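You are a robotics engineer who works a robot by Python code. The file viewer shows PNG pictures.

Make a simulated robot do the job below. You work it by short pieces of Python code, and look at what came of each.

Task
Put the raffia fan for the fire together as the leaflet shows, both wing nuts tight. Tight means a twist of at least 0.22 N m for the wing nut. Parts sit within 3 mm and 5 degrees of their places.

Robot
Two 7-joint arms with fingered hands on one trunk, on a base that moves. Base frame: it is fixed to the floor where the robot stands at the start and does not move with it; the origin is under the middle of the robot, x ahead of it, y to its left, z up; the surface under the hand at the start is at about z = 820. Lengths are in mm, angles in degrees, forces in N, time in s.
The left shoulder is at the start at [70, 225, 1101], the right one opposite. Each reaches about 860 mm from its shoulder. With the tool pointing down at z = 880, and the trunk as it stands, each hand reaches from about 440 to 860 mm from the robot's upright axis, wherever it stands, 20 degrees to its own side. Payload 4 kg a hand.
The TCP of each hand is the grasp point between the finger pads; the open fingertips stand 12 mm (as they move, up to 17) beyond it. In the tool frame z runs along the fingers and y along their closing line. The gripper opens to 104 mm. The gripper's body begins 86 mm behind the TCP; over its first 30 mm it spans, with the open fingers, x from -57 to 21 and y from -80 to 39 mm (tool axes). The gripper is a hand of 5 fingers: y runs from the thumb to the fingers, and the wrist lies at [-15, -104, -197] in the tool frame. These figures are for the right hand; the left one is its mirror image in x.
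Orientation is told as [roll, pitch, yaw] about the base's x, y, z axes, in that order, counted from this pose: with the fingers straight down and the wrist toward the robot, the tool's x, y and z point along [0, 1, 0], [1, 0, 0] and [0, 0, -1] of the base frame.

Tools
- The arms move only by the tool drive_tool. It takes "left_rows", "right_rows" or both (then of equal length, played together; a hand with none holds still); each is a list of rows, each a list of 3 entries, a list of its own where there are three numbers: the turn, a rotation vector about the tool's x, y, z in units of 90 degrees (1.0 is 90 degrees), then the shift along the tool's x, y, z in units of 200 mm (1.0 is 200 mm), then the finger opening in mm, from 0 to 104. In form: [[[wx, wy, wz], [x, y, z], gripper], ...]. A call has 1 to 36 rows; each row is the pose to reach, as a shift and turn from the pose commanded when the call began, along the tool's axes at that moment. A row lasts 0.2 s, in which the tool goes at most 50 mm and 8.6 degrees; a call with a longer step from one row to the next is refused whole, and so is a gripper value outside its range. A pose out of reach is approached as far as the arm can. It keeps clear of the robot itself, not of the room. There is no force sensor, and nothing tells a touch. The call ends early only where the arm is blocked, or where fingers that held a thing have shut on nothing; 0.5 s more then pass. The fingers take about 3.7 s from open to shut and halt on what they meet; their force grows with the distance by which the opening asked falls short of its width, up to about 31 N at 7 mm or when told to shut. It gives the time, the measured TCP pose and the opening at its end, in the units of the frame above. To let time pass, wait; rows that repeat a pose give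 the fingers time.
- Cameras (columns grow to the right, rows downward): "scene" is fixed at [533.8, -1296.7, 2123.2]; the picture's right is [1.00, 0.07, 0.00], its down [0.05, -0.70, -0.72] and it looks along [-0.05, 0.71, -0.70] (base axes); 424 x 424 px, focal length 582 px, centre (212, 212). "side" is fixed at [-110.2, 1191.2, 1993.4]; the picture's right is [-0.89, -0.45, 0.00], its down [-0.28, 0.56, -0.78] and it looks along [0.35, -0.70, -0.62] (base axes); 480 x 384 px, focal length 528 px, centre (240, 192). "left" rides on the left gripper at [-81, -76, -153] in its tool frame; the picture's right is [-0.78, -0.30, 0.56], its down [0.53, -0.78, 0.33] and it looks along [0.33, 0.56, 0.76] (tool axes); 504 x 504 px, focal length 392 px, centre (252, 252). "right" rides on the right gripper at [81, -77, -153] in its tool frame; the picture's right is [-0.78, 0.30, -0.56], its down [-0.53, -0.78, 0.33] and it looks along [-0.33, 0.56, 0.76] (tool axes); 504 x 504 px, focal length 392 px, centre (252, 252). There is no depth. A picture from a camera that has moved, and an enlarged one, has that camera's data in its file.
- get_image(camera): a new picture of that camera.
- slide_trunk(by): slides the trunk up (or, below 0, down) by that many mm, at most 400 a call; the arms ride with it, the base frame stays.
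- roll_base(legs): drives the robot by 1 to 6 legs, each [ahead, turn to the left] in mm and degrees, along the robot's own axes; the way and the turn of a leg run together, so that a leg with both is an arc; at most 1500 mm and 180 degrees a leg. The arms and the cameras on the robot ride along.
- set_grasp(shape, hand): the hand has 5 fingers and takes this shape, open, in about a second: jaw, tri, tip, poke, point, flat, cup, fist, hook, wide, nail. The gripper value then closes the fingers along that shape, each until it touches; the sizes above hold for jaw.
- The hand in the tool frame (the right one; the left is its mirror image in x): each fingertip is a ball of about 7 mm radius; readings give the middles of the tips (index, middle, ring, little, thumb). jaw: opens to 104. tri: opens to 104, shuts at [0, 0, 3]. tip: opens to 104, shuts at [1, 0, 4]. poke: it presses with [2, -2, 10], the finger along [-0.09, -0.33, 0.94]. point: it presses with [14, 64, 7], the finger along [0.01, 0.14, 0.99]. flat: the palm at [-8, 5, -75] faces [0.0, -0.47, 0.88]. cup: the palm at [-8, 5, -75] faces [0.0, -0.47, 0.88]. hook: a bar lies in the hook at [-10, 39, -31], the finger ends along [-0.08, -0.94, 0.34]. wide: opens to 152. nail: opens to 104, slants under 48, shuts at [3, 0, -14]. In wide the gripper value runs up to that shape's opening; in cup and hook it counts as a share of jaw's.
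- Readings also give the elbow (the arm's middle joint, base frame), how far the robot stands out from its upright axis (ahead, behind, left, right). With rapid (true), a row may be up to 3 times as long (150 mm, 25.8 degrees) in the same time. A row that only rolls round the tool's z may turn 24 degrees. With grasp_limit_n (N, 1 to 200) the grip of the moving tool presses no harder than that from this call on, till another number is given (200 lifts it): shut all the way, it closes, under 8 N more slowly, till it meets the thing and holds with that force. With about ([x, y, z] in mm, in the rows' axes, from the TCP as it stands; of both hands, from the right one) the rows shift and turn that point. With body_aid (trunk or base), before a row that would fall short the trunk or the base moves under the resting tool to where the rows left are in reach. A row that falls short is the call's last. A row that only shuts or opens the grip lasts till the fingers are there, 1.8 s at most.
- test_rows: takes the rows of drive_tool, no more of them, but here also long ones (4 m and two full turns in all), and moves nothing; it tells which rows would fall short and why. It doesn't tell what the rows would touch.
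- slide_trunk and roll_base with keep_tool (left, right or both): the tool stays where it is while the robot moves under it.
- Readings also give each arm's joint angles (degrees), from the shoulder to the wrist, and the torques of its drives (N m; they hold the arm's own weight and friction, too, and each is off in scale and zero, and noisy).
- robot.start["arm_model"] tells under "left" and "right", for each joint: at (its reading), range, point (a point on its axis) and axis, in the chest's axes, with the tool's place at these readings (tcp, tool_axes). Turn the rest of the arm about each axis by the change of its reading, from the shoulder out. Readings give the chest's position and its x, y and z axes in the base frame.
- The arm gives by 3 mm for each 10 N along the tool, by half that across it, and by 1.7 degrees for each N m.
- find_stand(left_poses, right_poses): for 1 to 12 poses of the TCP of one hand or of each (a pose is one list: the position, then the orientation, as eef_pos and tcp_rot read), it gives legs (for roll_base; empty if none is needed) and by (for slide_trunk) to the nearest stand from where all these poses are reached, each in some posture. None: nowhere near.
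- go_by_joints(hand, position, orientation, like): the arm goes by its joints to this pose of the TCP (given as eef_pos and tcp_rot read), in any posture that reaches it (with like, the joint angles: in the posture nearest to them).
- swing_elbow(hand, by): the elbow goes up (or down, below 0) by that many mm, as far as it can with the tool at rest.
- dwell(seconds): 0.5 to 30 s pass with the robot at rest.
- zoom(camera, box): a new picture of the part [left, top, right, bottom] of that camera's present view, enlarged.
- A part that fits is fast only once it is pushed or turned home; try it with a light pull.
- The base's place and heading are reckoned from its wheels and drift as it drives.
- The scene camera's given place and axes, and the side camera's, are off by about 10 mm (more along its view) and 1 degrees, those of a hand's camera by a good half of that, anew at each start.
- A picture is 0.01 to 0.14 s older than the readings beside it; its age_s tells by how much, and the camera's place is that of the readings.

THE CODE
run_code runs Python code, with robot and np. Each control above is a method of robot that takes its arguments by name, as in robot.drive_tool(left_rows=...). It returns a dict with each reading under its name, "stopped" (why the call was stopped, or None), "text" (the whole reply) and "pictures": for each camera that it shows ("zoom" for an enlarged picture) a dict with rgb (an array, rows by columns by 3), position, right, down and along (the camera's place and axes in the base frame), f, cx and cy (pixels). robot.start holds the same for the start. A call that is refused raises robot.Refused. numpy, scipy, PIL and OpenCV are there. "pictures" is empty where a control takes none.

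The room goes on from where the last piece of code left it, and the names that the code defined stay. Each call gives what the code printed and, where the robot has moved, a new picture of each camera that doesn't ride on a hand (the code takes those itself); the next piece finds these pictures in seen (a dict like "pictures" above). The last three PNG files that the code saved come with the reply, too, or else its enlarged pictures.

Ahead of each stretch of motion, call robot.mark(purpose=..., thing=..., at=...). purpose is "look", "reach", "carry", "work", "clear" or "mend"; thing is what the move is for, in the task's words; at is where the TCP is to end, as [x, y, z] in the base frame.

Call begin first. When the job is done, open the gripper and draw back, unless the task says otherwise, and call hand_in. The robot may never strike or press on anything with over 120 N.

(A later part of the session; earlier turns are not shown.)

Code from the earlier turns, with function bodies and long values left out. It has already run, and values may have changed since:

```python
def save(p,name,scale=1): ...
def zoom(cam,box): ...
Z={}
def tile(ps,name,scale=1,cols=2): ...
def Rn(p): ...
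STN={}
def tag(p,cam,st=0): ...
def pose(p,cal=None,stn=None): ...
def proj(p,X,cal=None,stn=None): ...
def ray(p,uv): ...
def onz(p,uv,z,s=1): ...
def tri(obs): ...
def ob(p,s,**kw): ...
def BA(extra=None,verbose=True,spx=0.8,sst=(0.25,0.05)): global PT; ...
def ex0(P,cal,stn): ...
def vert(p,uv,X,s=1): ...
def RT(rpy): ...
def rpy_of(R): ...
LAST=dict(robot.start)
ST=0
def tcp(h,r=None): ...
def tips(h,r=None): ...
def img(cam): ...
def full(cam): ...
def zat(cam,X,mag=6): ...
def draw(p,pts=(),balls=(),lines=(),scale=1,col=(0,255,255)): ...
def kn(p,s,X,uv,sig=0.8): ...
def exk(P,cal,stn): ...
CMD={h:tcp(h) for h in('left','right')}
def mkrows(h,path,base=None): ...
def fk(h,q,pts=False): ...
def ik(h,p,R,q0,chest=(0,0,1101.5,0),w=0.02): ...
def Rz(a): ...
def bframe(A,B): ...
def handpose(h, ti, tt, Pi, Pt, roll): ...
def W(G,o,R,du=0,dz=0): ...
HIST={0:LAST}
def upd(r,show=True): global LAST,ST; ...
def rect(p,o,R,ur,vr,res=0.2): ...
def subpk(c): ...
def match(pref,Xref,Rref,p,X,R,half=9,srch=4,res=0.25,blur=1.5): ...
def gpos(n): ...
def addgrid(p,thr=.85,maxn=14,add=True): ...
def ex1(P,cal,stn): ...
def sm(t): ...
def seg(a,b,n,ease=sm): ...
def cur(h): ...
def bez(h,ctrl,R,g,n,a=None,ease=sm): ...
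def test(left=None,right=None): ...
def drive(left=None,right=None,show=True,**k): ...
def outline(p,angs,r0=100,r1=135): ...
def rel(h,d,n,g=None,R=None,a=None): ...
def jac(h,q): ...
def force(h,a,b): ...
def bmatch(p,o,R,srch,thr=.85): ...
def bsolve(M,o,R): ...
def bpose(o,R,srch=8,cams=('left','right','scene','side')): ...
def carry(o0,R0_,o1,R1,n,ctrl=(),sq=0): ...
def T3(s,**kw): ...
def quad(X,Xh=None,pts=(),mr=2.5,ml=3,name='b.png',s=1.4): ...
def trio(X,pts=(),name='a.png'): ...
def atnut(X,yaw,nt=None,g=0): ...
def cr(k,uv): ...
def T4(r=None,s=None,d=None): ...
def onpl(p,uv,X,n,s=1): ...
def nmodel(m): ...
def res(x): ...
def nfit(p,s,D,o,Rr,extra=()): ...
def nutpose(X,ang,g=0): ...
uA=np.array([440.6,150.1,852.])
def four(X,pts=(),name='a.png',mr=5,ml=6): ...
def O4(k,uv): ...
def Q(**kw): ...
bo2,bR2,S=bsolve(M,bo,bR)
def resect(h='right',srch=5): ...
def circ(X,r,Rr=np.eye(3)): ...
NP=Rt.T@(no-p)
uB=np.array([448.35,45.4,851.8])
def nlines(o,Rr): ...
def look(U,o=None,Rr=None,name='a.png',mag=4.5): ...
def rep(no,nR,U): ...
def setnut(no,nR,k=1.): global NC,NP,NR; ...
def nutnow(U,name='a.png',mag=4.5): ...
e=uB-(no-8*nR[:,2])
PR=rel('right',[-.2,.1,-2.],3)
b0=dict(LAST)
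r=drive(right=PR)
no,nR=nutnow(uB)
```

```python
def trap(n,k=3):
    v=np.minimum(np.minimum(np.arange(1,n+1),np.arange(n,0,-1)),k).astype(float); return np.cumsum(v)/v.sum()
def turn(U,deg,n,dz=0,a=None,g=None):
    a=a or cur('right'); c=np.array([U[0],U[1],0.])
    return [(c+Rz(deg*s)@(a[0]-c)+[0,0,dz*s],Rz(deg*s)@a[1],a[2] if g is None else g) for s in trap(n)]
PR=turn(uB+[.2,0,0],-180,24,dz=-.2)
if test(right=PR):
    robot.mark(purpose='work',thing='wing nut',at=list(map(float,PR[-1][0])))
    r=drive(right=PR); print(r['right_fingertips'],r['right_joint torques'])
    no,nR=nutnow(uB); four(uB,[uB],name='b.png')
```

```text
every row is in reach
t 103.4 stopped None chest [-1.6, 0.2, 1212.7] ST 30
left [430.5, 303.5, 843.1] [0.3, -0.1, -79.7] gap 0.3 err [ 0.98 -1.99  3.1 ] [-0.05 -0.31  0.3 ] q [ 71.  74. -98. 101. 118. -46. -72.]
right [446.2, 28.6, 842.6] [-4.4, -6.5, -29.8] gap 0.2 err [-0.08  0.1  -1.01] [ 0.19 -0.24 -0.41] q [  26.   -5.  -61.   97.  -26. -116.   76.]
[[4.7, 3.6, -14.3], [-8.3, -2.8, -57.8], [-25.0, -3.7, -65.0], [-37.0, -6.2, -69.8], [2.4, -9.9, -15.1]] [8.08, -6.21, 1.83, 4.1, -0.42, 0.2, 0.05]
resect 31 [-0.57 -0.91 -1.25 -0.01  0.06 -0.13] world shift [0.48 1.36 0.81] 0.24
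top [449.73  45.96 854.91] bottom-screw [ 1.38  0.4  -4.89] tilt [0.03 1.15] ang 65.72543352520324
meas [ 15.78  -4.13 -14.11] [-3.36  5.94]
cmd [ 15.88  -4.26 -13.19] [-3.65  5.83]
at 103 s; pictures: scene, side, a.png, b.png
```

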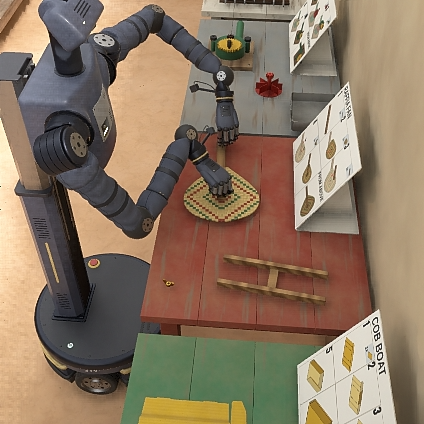

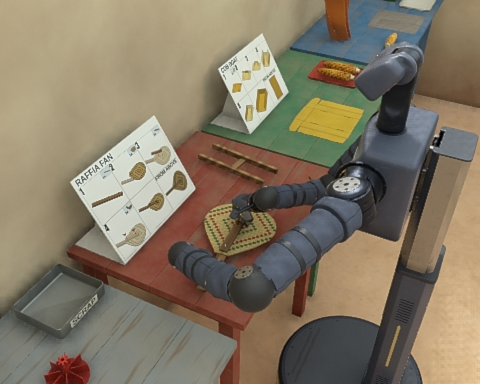

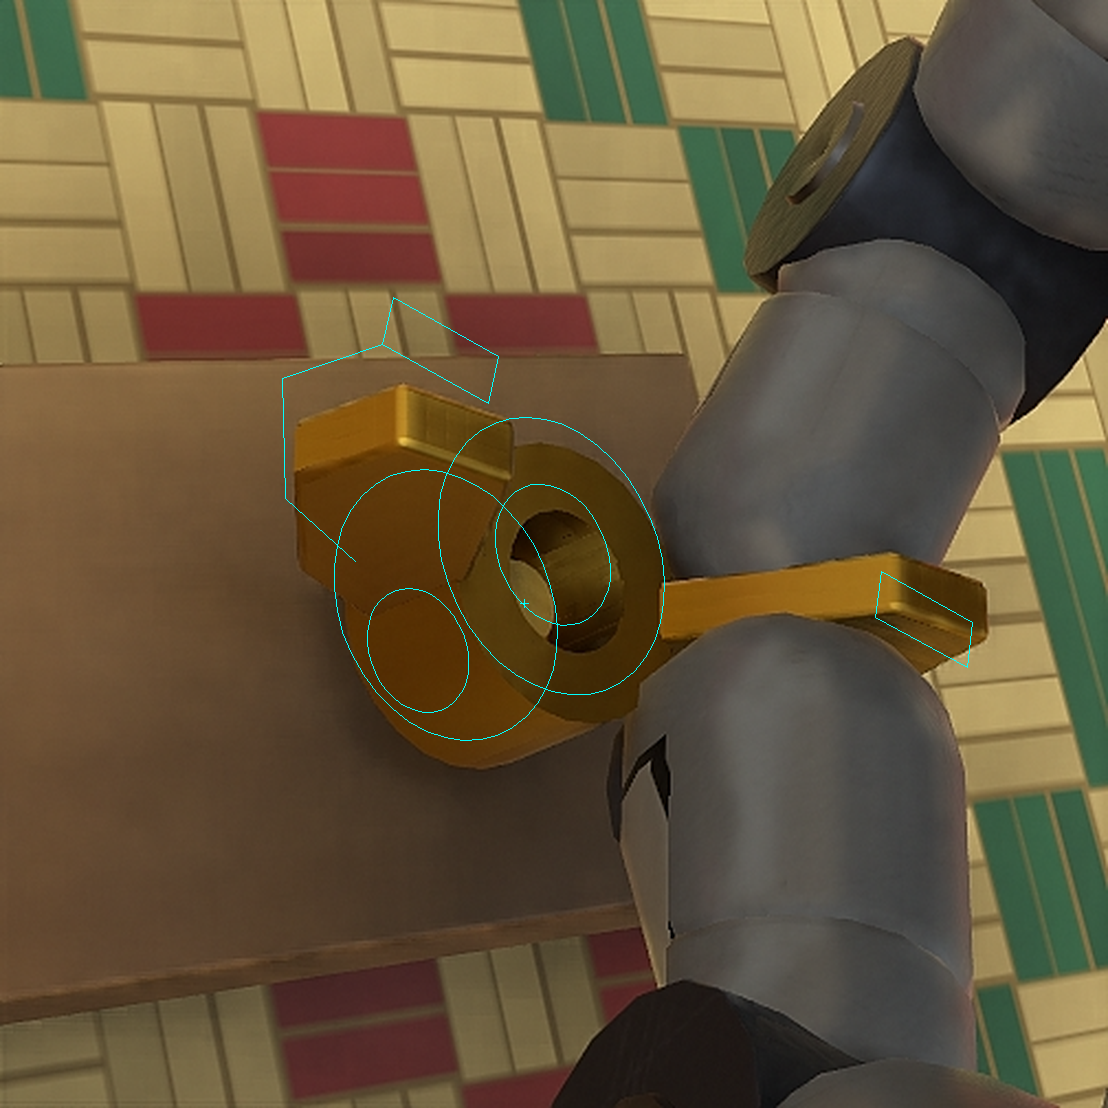

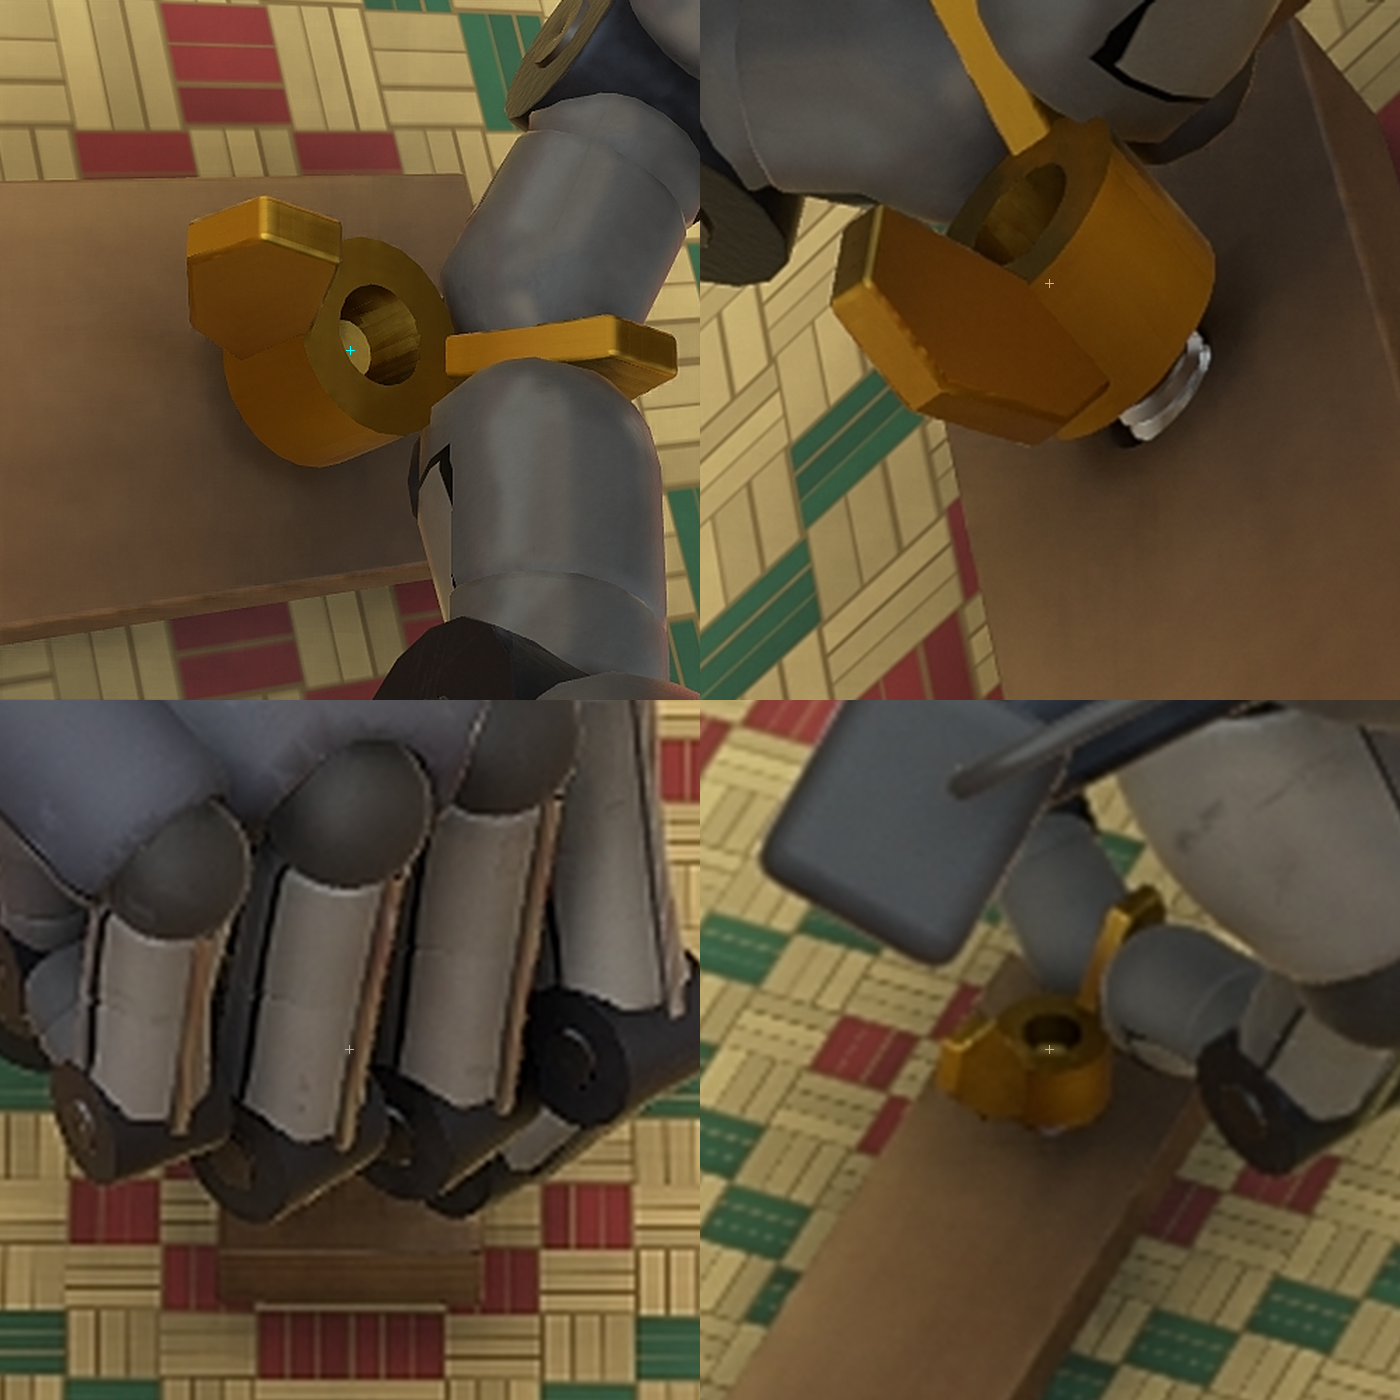

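```python
no,nR=nfit(Z['k'],2.2,dict(c=(567,581),oT=(403,440),oF=(403,386),iT=(508,477),iF=(513,426),iT2=(893,606),iF2=(891,554),oT2=(985,636),oF2=(985,588),mT=(294,473),lT=(299,567),root=(366,615)),no,nR)
rep(no,nR,uB); print(Q(r=(379,335),l=(1022,213),d=(1052,1027)))
print(vert(Z['k'],(567,581),uB,2.2),vert(*O4('l',(1022,213)),uB),vert(*O4('d',(1052,1027)),uB))
print(r['text'])
```

```text
fit 1.5886589451157533 [0.13 0.4  0.41 0.26 0.3  0.18]
top [448.37  46.01 855.44] bottom-screw [ 0.04  0.64 -4.36] tilt [-0.15 -0.21] ang 76.37863782605781
meas [ 15.1   -5.27 -14.73] [-4.62  6.46]
cmd [ 15.21  -5.4  -13.8 ] [-4.91  6.34]
(array([447.65,  46.03, 855.7 ]), [0.6358575187645148, 0.8632950924818518, 0.25813485822084464])
[448.51  45.46 854.91] [447.09  44.99 855.25] [448.23  45.34 855.13]
t: 103.4
left_eef_pos: [430.5, 303.5, 843.1]
left_tcp_rot: [0.3, -0.1, -79.7]
left_finger_gap: 0.3
left_shape: jaw
left_fingertips: [[-7.6, 4.3, 4.9], [11.1, 4.3, 3.8], [27.8, 4.6, -0.1], [42.7, 6.0, -12.0], [1.4, -4.1, 0.8]]
left_joint angles: [71.1, 73.5, -98.3, 101.2, 118.1, -46.2, -72.4]
left_joint torques: [9.67, 3.04, 5.25, 0.97, 0.47, 0.17, 0.09]
left_elbow: [174.9, 536.4, 1173.4]
right_eef_pos: [446.2, 28.6, 842.6]
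right_tcp_rot: [-4.4, -6.5, -29.8]
right_finger_gap: 0.2
right_shape: nail
right_fingertips: [[4.7, 3.6, -14.3], [-8.3, -2.8, -57.8], [-25.0, -3.7, -65.0], [-37.0, -6.2, -69.8], [2.4, -9.9, -15.1]]
right_joint angles: [26.1, -5.2, -61.3, 97.4, -26.0, -115.5, 75.9]
right_joint torques: [8.08, -6.21, 1.83, 4.1, -0.42, 0.2, 0.05]
right_elbow: [221.3, -177.7, 923.0]
right joints allow a turn about the tool's z of: [0.0, -280.0]
trunk travel left (down, up): [-707.0, 233.0]
robot x, y, heading: [0.6, -3.5, 0.1]
stands out: [496.0, 270.0, 602.0, 308.0]
chest position: [-1.6, 0.2, 1212.7]
chest axes: [[1.0, -0.0001, 0.0005], [0.0001, 1.0, 0.0002], [-0.0005, -0.0002, 1.0]]
at 103 s; pictures: none, as the robot has not moved
```

```python
def pol(U,rho,a,z): return np.array([U[0]+rho*np.cos(np.radians(a)),U[1]+rho*np.sin(np.radians(a)),z])
Rs=RT([0,0,15]); IT=np.array([1,37,3.5])
p1=pol(uB,17,318,872)-Rs@IT; p0=CMD['right'][0]
PR=[(p0,CMD['right'][1],16)]; PR+=bez('right',[p0+[0,0,32],p1],Rs,60,10,a=PR[-1])
PL=rel('left',[0,0,-3.5],11)
if test(PL,PR):
    robot.mark(purpose='reach',thing='wing nut',at=list(map(float,p1)))
    r=drive(PL,PR); print(r['right_fingertips'],r['left_fingertips'],force('left',HIST[10],r)); print(tips('right')[[0,4]]-uB)
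    resect(); four(uB+[0,0,8],[uB+[0,0,3.5],tips('right')[0]],mr=3,ml=4)
```

```text
every row is in reach
t 106.8 stopped None chest [-2.2, -0.5, 1211.4] ST 31
left [430.7, 303.3, 842.8] [0.2, -0.4, -79.7] gap 0.3 err [ 1.18 -2.19  6.3 ] [-0.36 -0.27  0.3 ] q [ 71.  74. -98. 101. 118. -46. -73.]
right [426.5, 24.1, 874.1] [0.1, -0.3, 14.8] gap 59.4 err [ 1.    0.62 -1.4 ] [ 0.17 -0.26 -0.2 ] q [ 29.  13. -58. 119.   5. -97.  48.]
[[-0.2, 36.7, -4.6], [-7.9, -3.7, -46.6], [-25.4, -6.7, -55.8], [-35.8, -9.7, -60.9], [0.2, -38.3, -6.6]] [[-6.3, 3.6, 4.3], [11.1, 4.3, 3.8], [27.8, 4.6, -0.1], [42.7, 6.0, -12.0], [1.4, -4.1, 0.8]] [-0.09  1.15 -8.34]
[[ 13.66 -12.13  27.09]
 [-58.96 -30.91  28.7 ]]
resect 38 [ 0.96 -0.41  0.42 -0.1   0.01 -0.02] world shift [ 0.98 -0.43  0.35] 0.17
at 107 s; pictures: scene, side, a.png
```

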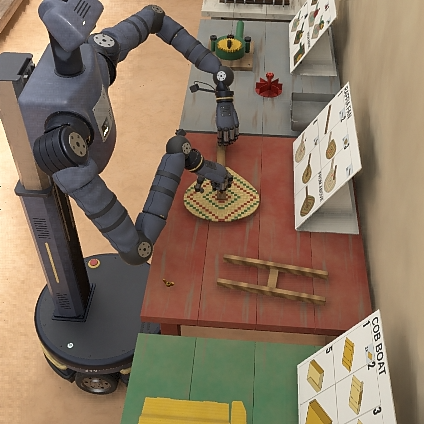

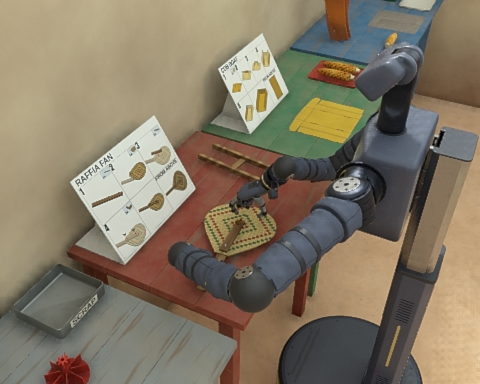

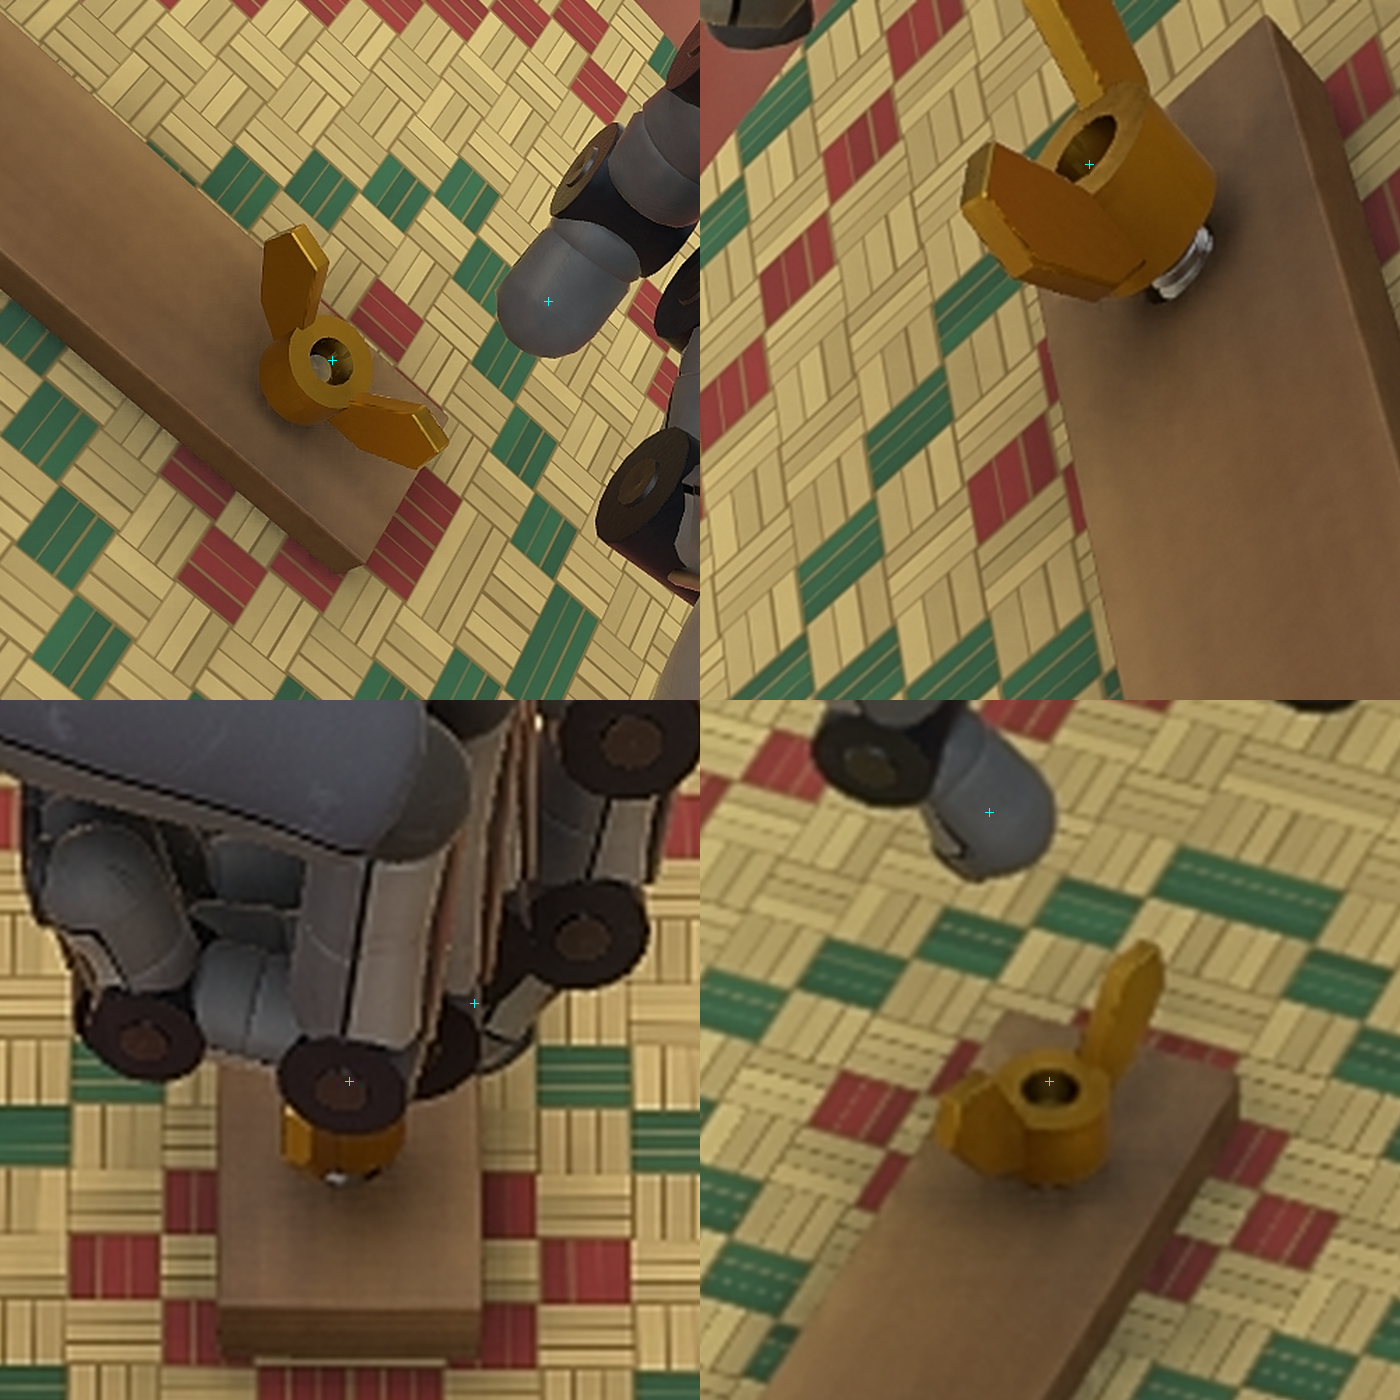

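```python
IT=np.array([.6,54.3,2.9]); OFF=np.array([.6,.3,-.7])
def stir(U,a0,deg,z0,per=14,rho=17.2,g=94):
    n=int(np.ceil(deg/360*per))+1
    return [(pol(U,rho,a0-deg*s,z0-deg*s/360)-Rs@IT-OFF,Rs,g) for s in trap(n,2)]
pa=pol(uB,17.2,315,860.8)-Rs@IT-OFF
PR=bez('right',[pa+[0,0,22],pa+[0,0,18],pa],Rs,94,10); PR=[(p,R_,min(94,60+7*(k+1))) for k,(p,R_,g) in enumerate(PR)]
PR+=stir(uB,315,600,860.8); sa=315-600
robot.mark(purpose='work',thing='wing nut',at=list(map(float,PR[-1][0])))
r=drive(right=PR); print(r['right_fingertips'][0],r['right_joint torques']); print(tips('right')[0]-uB,pol([0,0],17.2,sa,0))
resect(); four(uB+[0,0,5],[uB+[0,0,1.9],tips('right')[0]],mr=3,ml=4)
```

```text
t 114.3 stopped None chest [-2.2, -0.2, 1211.4] ST 32
left [431.4, 304.3, 844.5] [0.5, -0.4, -79.7] gap 0.3 err [ 1.88 -1.19  8.  ] [-0.31 -0.56  0.3 ] q [ 71.  73. -98. 101. 118. -46. -73.]
right [399.6, 47.3, 862.0] [0.2, -0.3, 14.8] gap 91.8 err [-0.31  0.22 -0.73] [ 0.27 -0.24 -0.2 ] q [ 27.  10. -63. 118.  -0. -98.  51.]
[1.1, 53.1, 4.1] [9.34, -2.44, 3.58, 4.83, -1.01, 0.45, 0.03]
[ 2.32 16.55  6.38] [ 4.45 16.61  0.  ]
resect 14 [-4.41  0.04 -1.64 -0.64  0.17  2.42] world shift [-3.18  3.25 -1.23] 3.06
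at 114 s; pictures: scene, side, a.png
```

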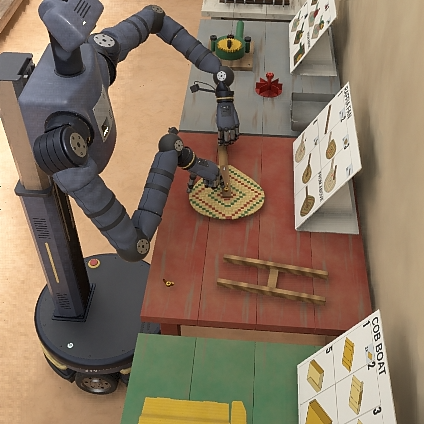

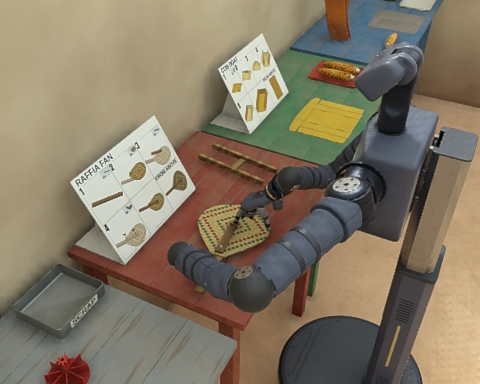

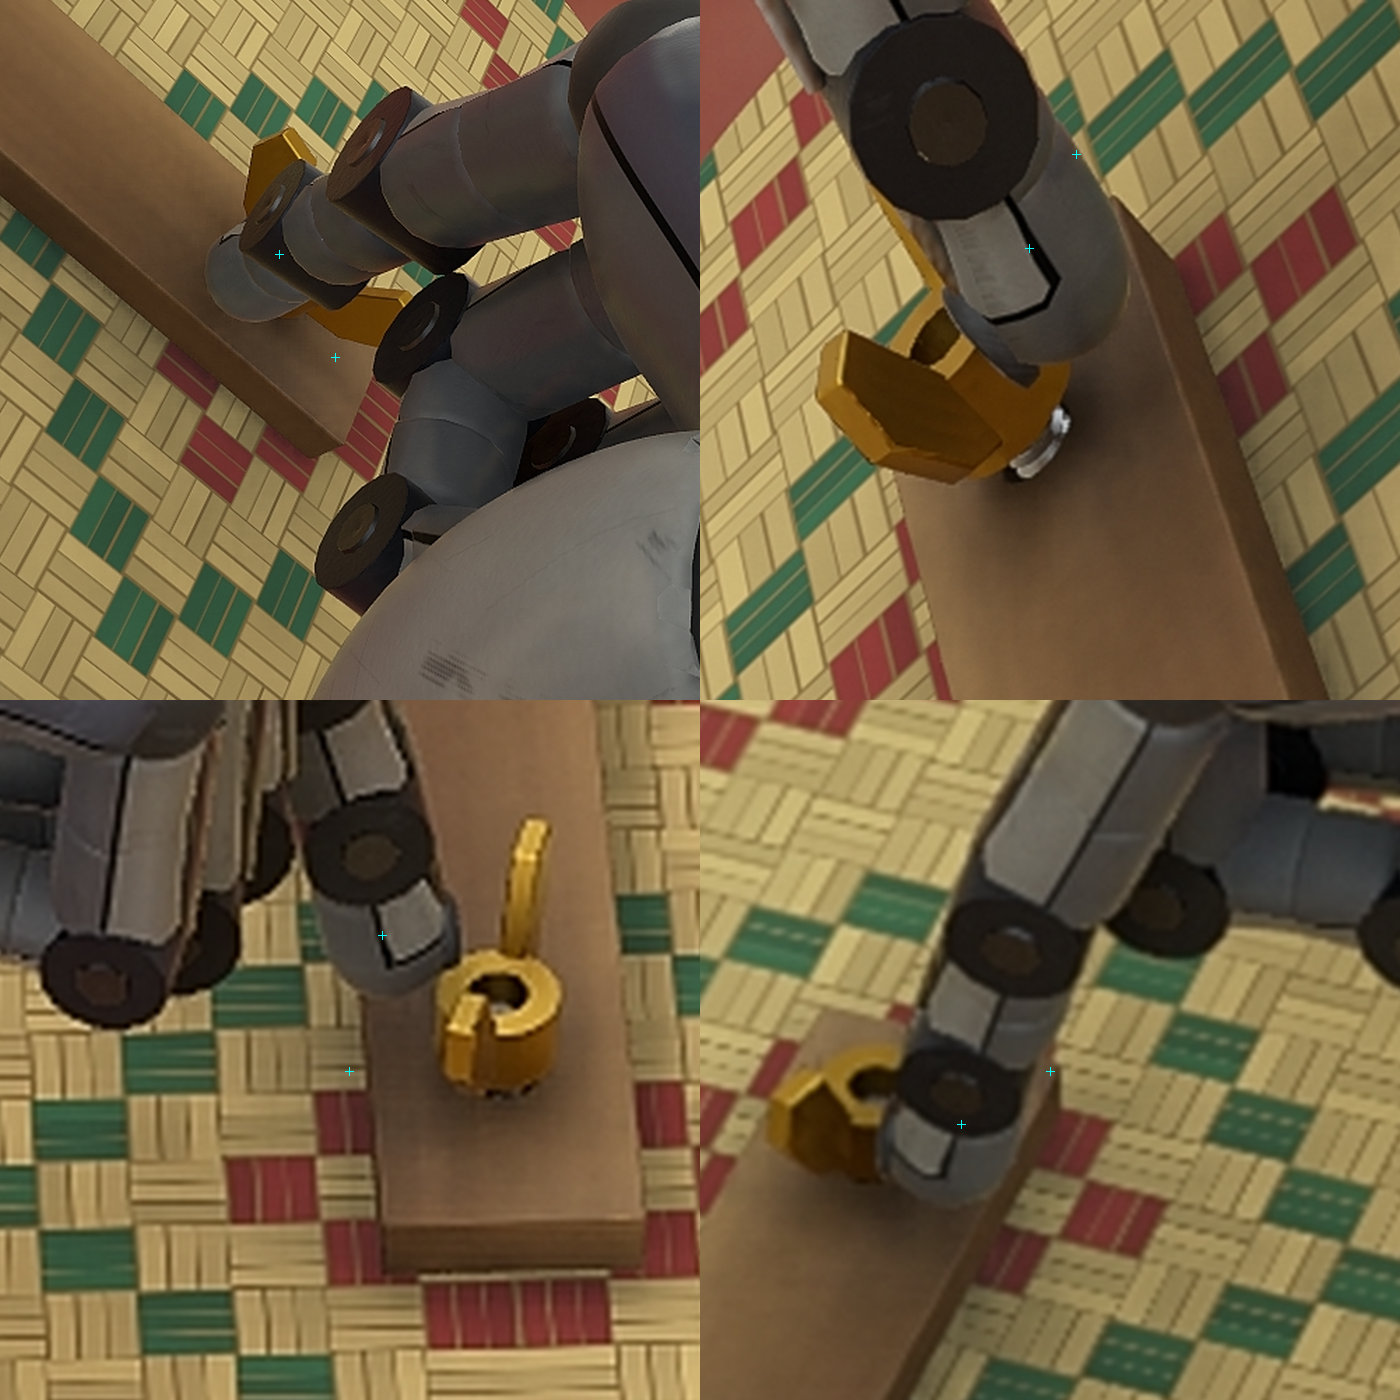

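```python
STN.pop(('right',ST),None)
nc=Q(s=(500,993),l=(940,335),d=(875,1085)); print(nc)
print(Q(s=(536,822),l=(835,338),d=(778,1093)),Q(s=(462,1028),l=(835,338))[0][2])
def refan(o,R,srch=6):
    global bo2,bR2,uA,uB
    ps=[zat(c,o+R@[-20,0,0],4.5) for c in('scene','side')]
    for s in(srch,2):
        M=[(p,bmatch(p,o,R,s,.86)) for p in ps]; M=[m for m in M if len(m[1])>3]; o,R,S=bsolve(M,o,R)
    print('fan',[len(g) for p,g in M],o,o+R@[-105,0,0],np.degrees(R[:2,2]),np.sqrt(np.mean(S.fun**2)).round(2))
    uA=o+R@(bR2.T@(uA-bo2)); uB=o+R@(bR2.T@(uB-bo2)); bo2,bR2=o,R; print('uA',uA,'uB',uB); return ps
d=nc[0]-uB; d[2]=0
ps=refan(bo2+d,Rz(3.5)@bR2)
tile(ps+[full('left'),full('right')],'a.png',1.5); print(LAST['left_fingertips'],LAST['left_joint torques'],force('left',HIST[10],LAST))
```

```text
(array([463.15,  57.16, 855.27]), [0.3238982803564227, 0.7292016831437065, 0.46444792278272357])
(array([465.32,  72.59, 866.18]), [0.8276699513938389, 2.5963818156492753, 1.9723703069950635]) 857.6071788812545
fan [57, 51] [463.94  58.2  835.56] [451.09 162.41 835.54] [0.07 0.02] 0.33
uA [449.93 161.34 852.1 ] uB [463.14  57.19 851.91]
[[-6.3, 3.6, 4.3], [11.3, 2.4, 3.6], [27.8, 4.6, -0.1], [42.7, 6.0, -12.0], [1.6, -5.3, 0.4]] [7.59, 2.68, 2.9, 0.54, 0.01, -0.25, 0.04] [-0.42 -0.65 -9.55]
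at 114 s; pictures: a.png
```

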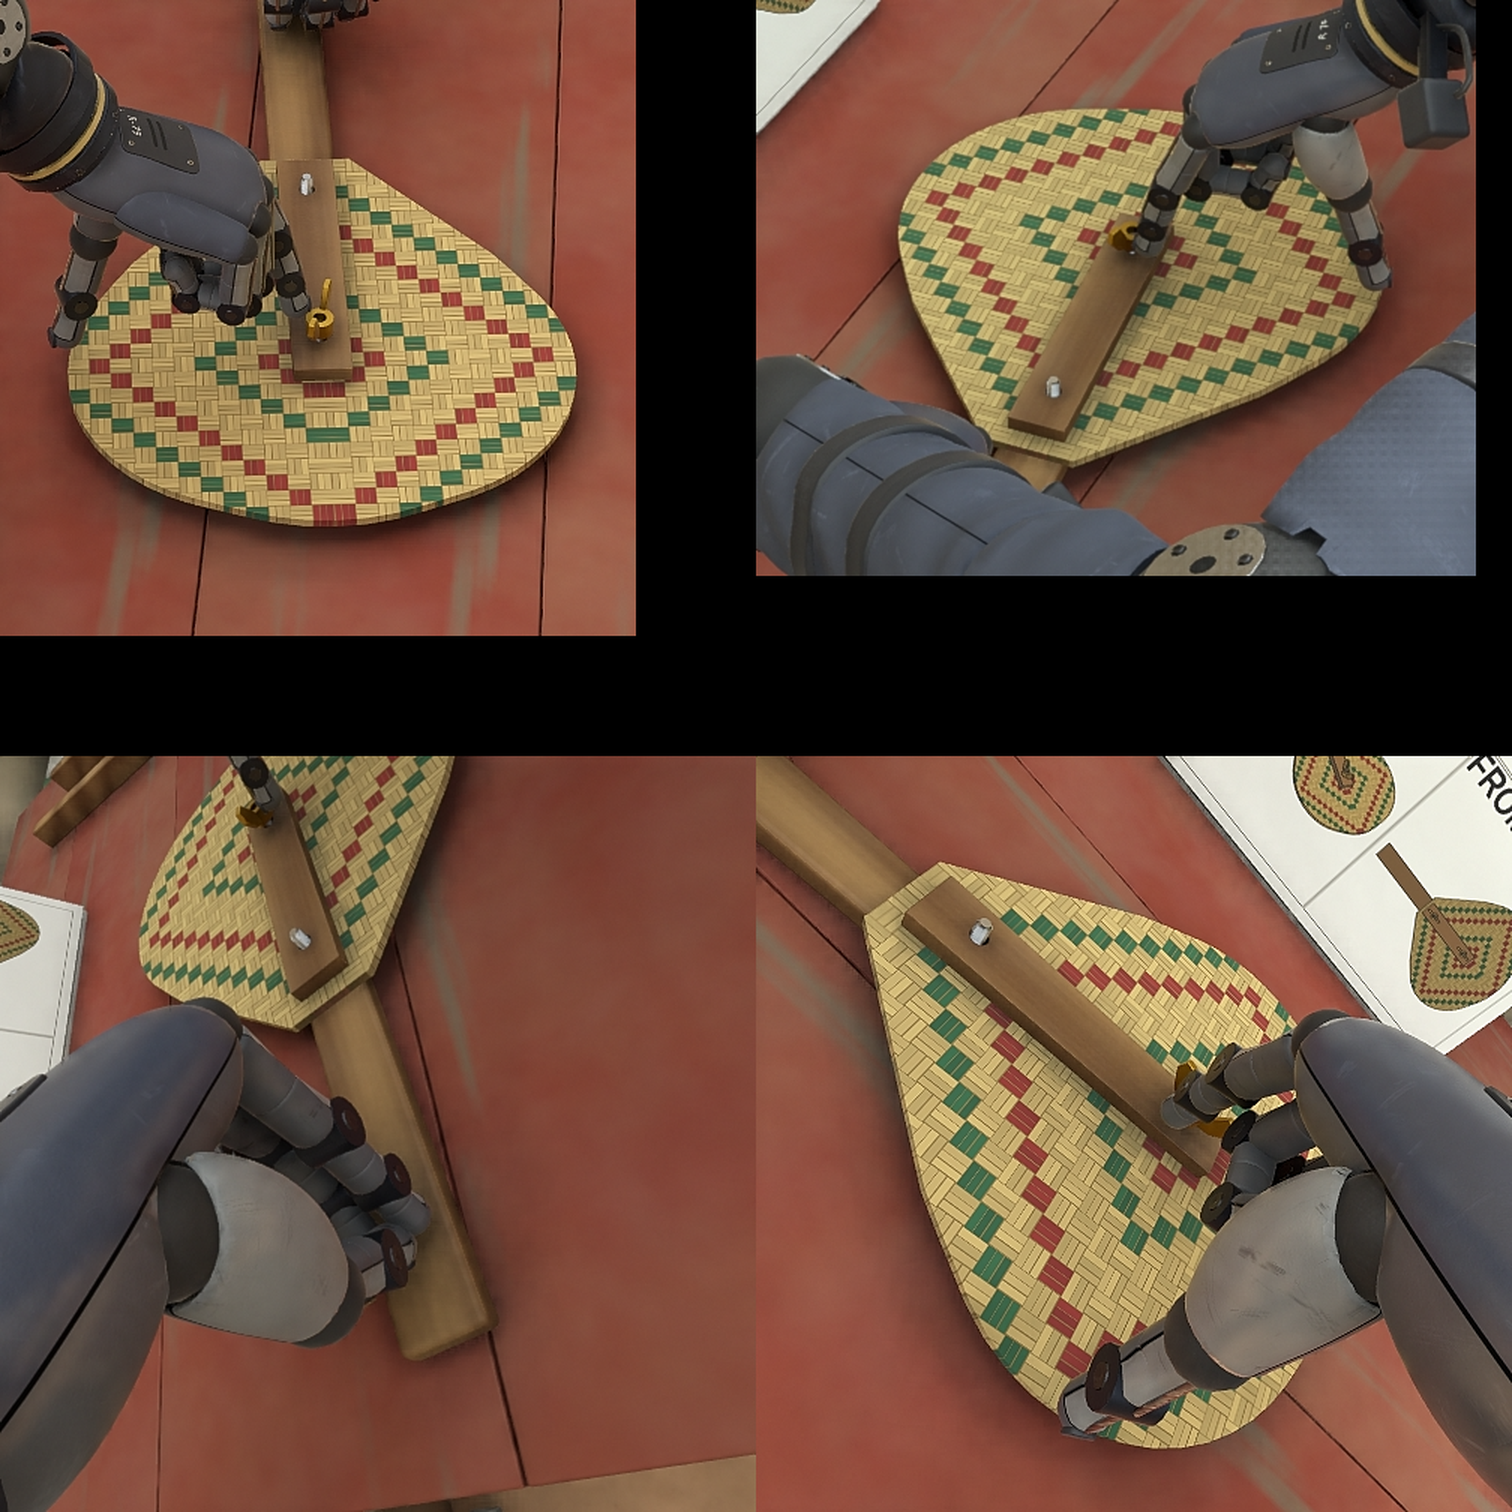

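```python
MID=np.array([3,-.5,-13.5])
def cp(U,yaw,ztop,g,up=0):
    R=RT([0,0,yaw]); return (np.array([U[0],U[1],ztop+4+up])-R@MID,R,g)
w=onz(*O4('s',(536,822)),865)-onz(*O4('s',(462,1028)),865); wa=np.degrees(np.arctan2(w[1],w[0])); print(wa,np.linalg.norm(w))
zt=855.3; y0=wa+58; a=cp(uB,y0,zt,17,up=22); p0=CMD['right'][0]
PR=rel('right',[-4,0,18],3); P2=bez('right',[a[0]+[0,0,14],a[0]],a[1],17,22,a=PR[-1])
PR+=[(p,R_,max(17,94-5*(k+1))) for k,(p,R_,g) in enumerate(P2)]
test(right=PR[2::3]+[cp(uB,y,zt,17) for y in list(range(130,-21,-30))+list(range(10,191,30))+list(range(160,-21,-30))])
if test(right=PR):
    robot.mark(purpose='mend',thing='wing nut',at=list(map(float,cp(uB,y0,zt,17)[0])))
    r=drive(right=PR); print(r['right_fingertips']); print(tips('right')[[0,4]]-uB)
    resect(); four(uB+[0,0,12],[uB+[0,0,3.5]]+list(tips('right')[[0,4]]),mr=3,ml=3)
```

```text
80.00464743991229 33.07414526834611
every row is in reach
every row is in reach
t 119.8 stopped None chest [-1.8, -0.4, 1211.6] ST 33
left [431.5, 304.3, 844.4] [0.3, -0.4, -79.7] gap 0.3 err [ 1.98 -1.19  7.9 ] [-0.34 -0.37  0.3 ] q [ 71.  73. -98. 101. 118. -46. -73.]
right [465.8, 58.7, 866.8] [0.0, -0.2, 137.7] gap 17.4 err [ 1.02 -1.05 -1.  ] [ 0.13  0.15 -0.3 ] q [ 58.   5. -63.  68.  88. -92. -82.]
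[[2.6, 14.5, -14.0], [-8.9, -4.2, -47.0], [-24.9, -7.1, -55.5], [-36.1, -7.8, -61.2], [2.2, -15.9, -15.2]]
[[ -9.78   9.31  28.95]
 [ 12.98 -10.85  30.04]]
resect 39 [ 1.73  2.41  0.98 -0.09  0.    0.07] world shift [ 2.59  1.65 -0.58] 0.32
at 120 s; pictures: scene, side, a.png
```

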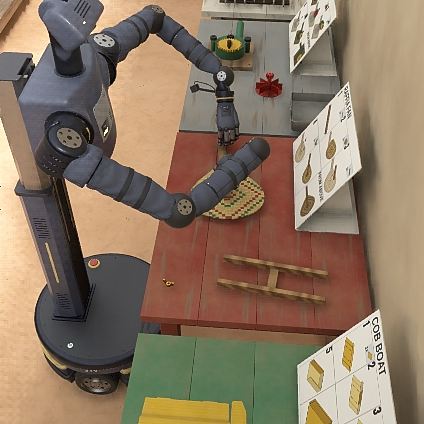

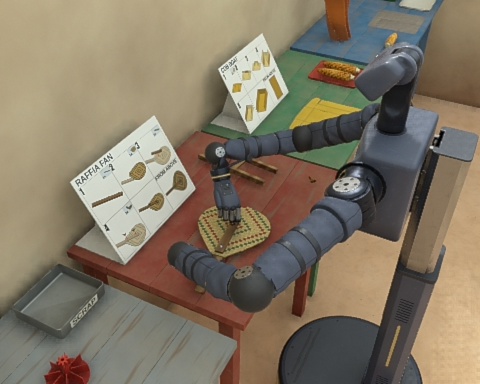

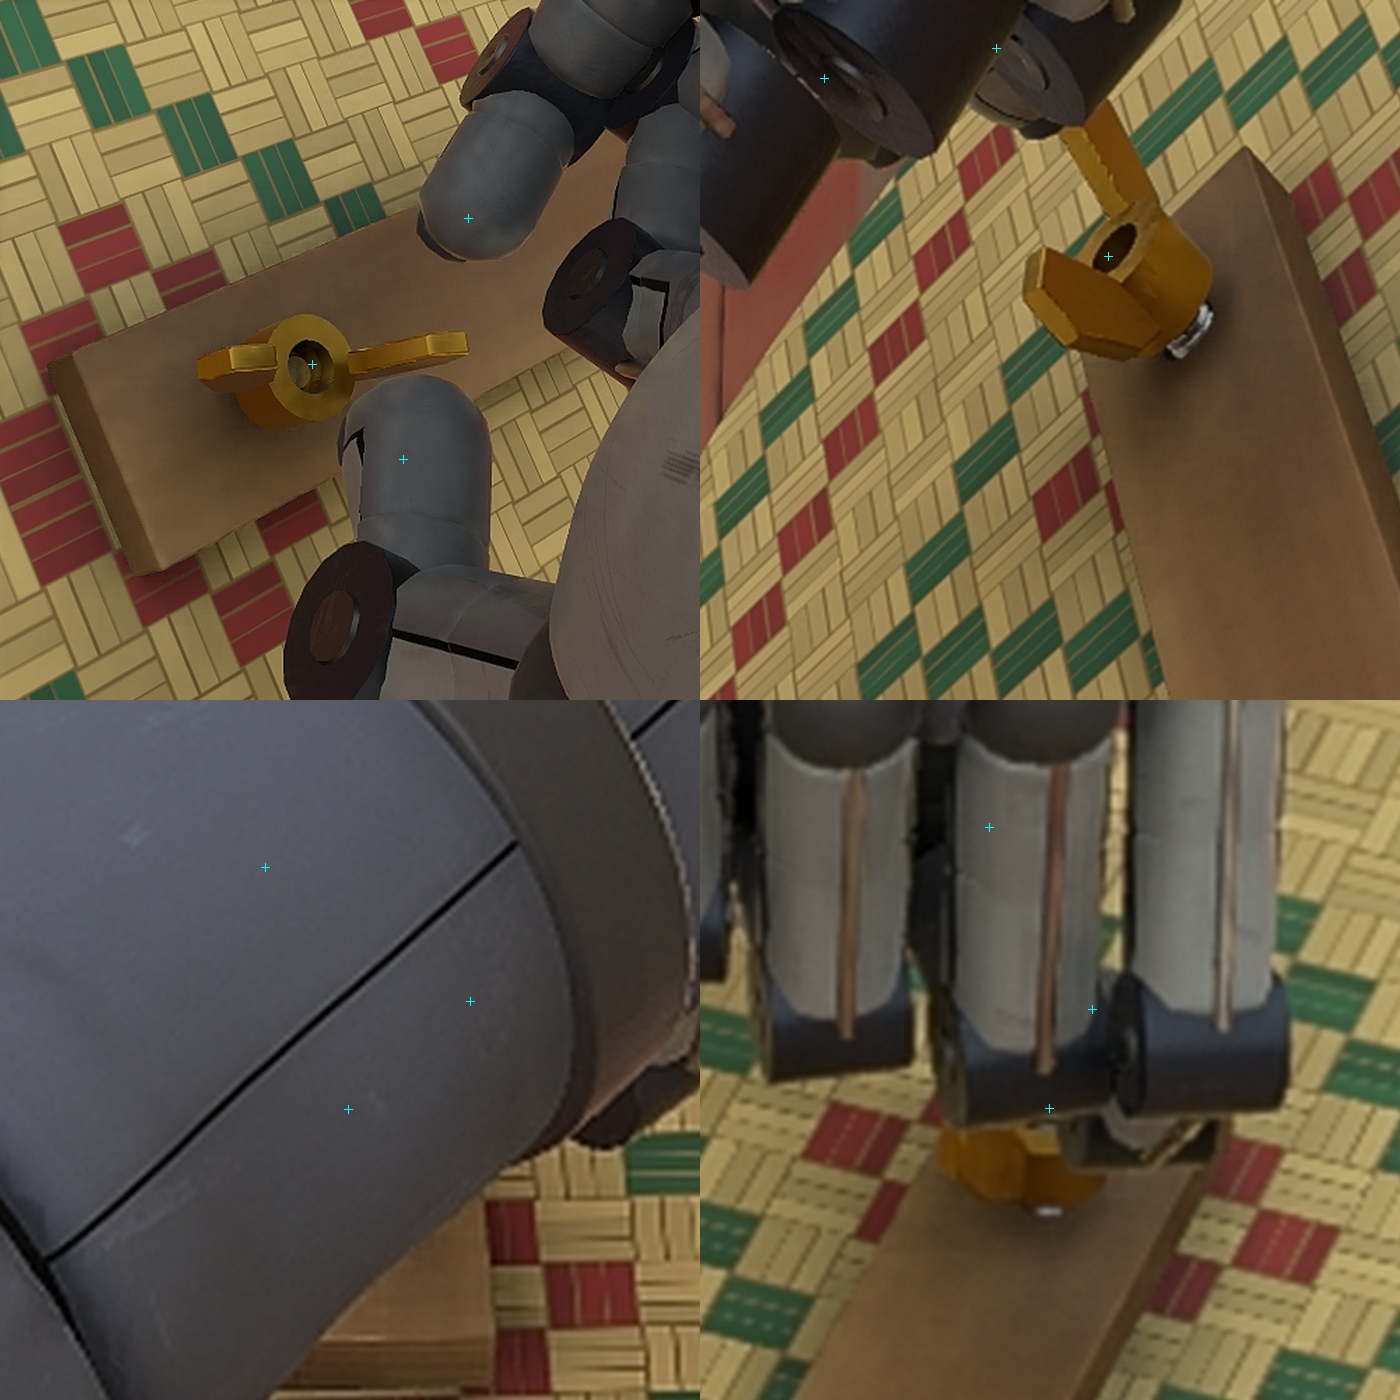

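```python
OFF=np.array([1.6,0,-.6])
def cp(U,yaw,ztop,g,up=0):
    R=RT([0,0,yaw]); return (np.array([U[0],U[1],ztop+4+up])-R@MID-OFF,R,g)
def stroke(U,y0,y1,zt,g=17,step=16):
    n=int(np.ceil(abs(y1-y0)/step))+2
    return [cp(U,y0+(y1-y0)*s,zt+(y1-y0)*s/400,g) for s in trap(n)]
PR=seg(cur('right'),cp(uB,y0,zt,17),4)+stroke(uB,y0,-10,zt)
robot.mark(purpose='work',thing='wing nut',at=list(map(float,PR[-1][0])))
def state(U,zt,name='a.png'):
    r=LAST; print(np.array(r['right_fingertips'])[[0,4]].ravel(),r['right_joint torques'])
    refan(bo2,bR2); U=uB if np.linalg.norm(U-uB)<50 else uA
    resect(); four(np.array([U[0],U[1],zt+2]),[np.array([U[0],U[1],zt])],mr=4,ml=4,name=name)
try:
    r=drive(right=PR); state(uB,zt-.35)
except robot.Refused as e: print(e)
```

```text
t 123.5 stopped None chest [0.1, -0.1, 1212.0] ST 34
left [431.2, 304.4, 844.5] [0.3, -0.2, -79.7] gap 0.3 err [ 1.68 -1.09  8.  ] [-0.14 -0.33  0.3 ] q [ 71.  73. -98. 101. 118. -46. -73.]
right [462.4, 53.5, 845.5] [0.2, -0.2, -10.3] gap 17.8 err [ 0.89 -0.65 -0.53] [ 0.16 -0.23 -0.3 ] q [  28.   -1.  -58.  101.  -12. -102.   64.]
[  3.3  15.9 -14.5   2.2 -15.9 -15.2] [11.31, -6.69, 2.28, 6.04, -0.63, 0.8, 0.06]
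fan [51, 43] [463.08  58.29 835.55] [450.45 162.53 835.55] [0.08 0.01] 0.33
uA [449.3  161.46 852.12] uB [462.28  57.28 851.9 ]
resect 26 [-1.25 -0.76 -0.34 -0.02 -0.02 -0.04] world shift [ 0.3   1.46 -0.18] 0.2
at 123 s; pictures: scene, side, a.png
```

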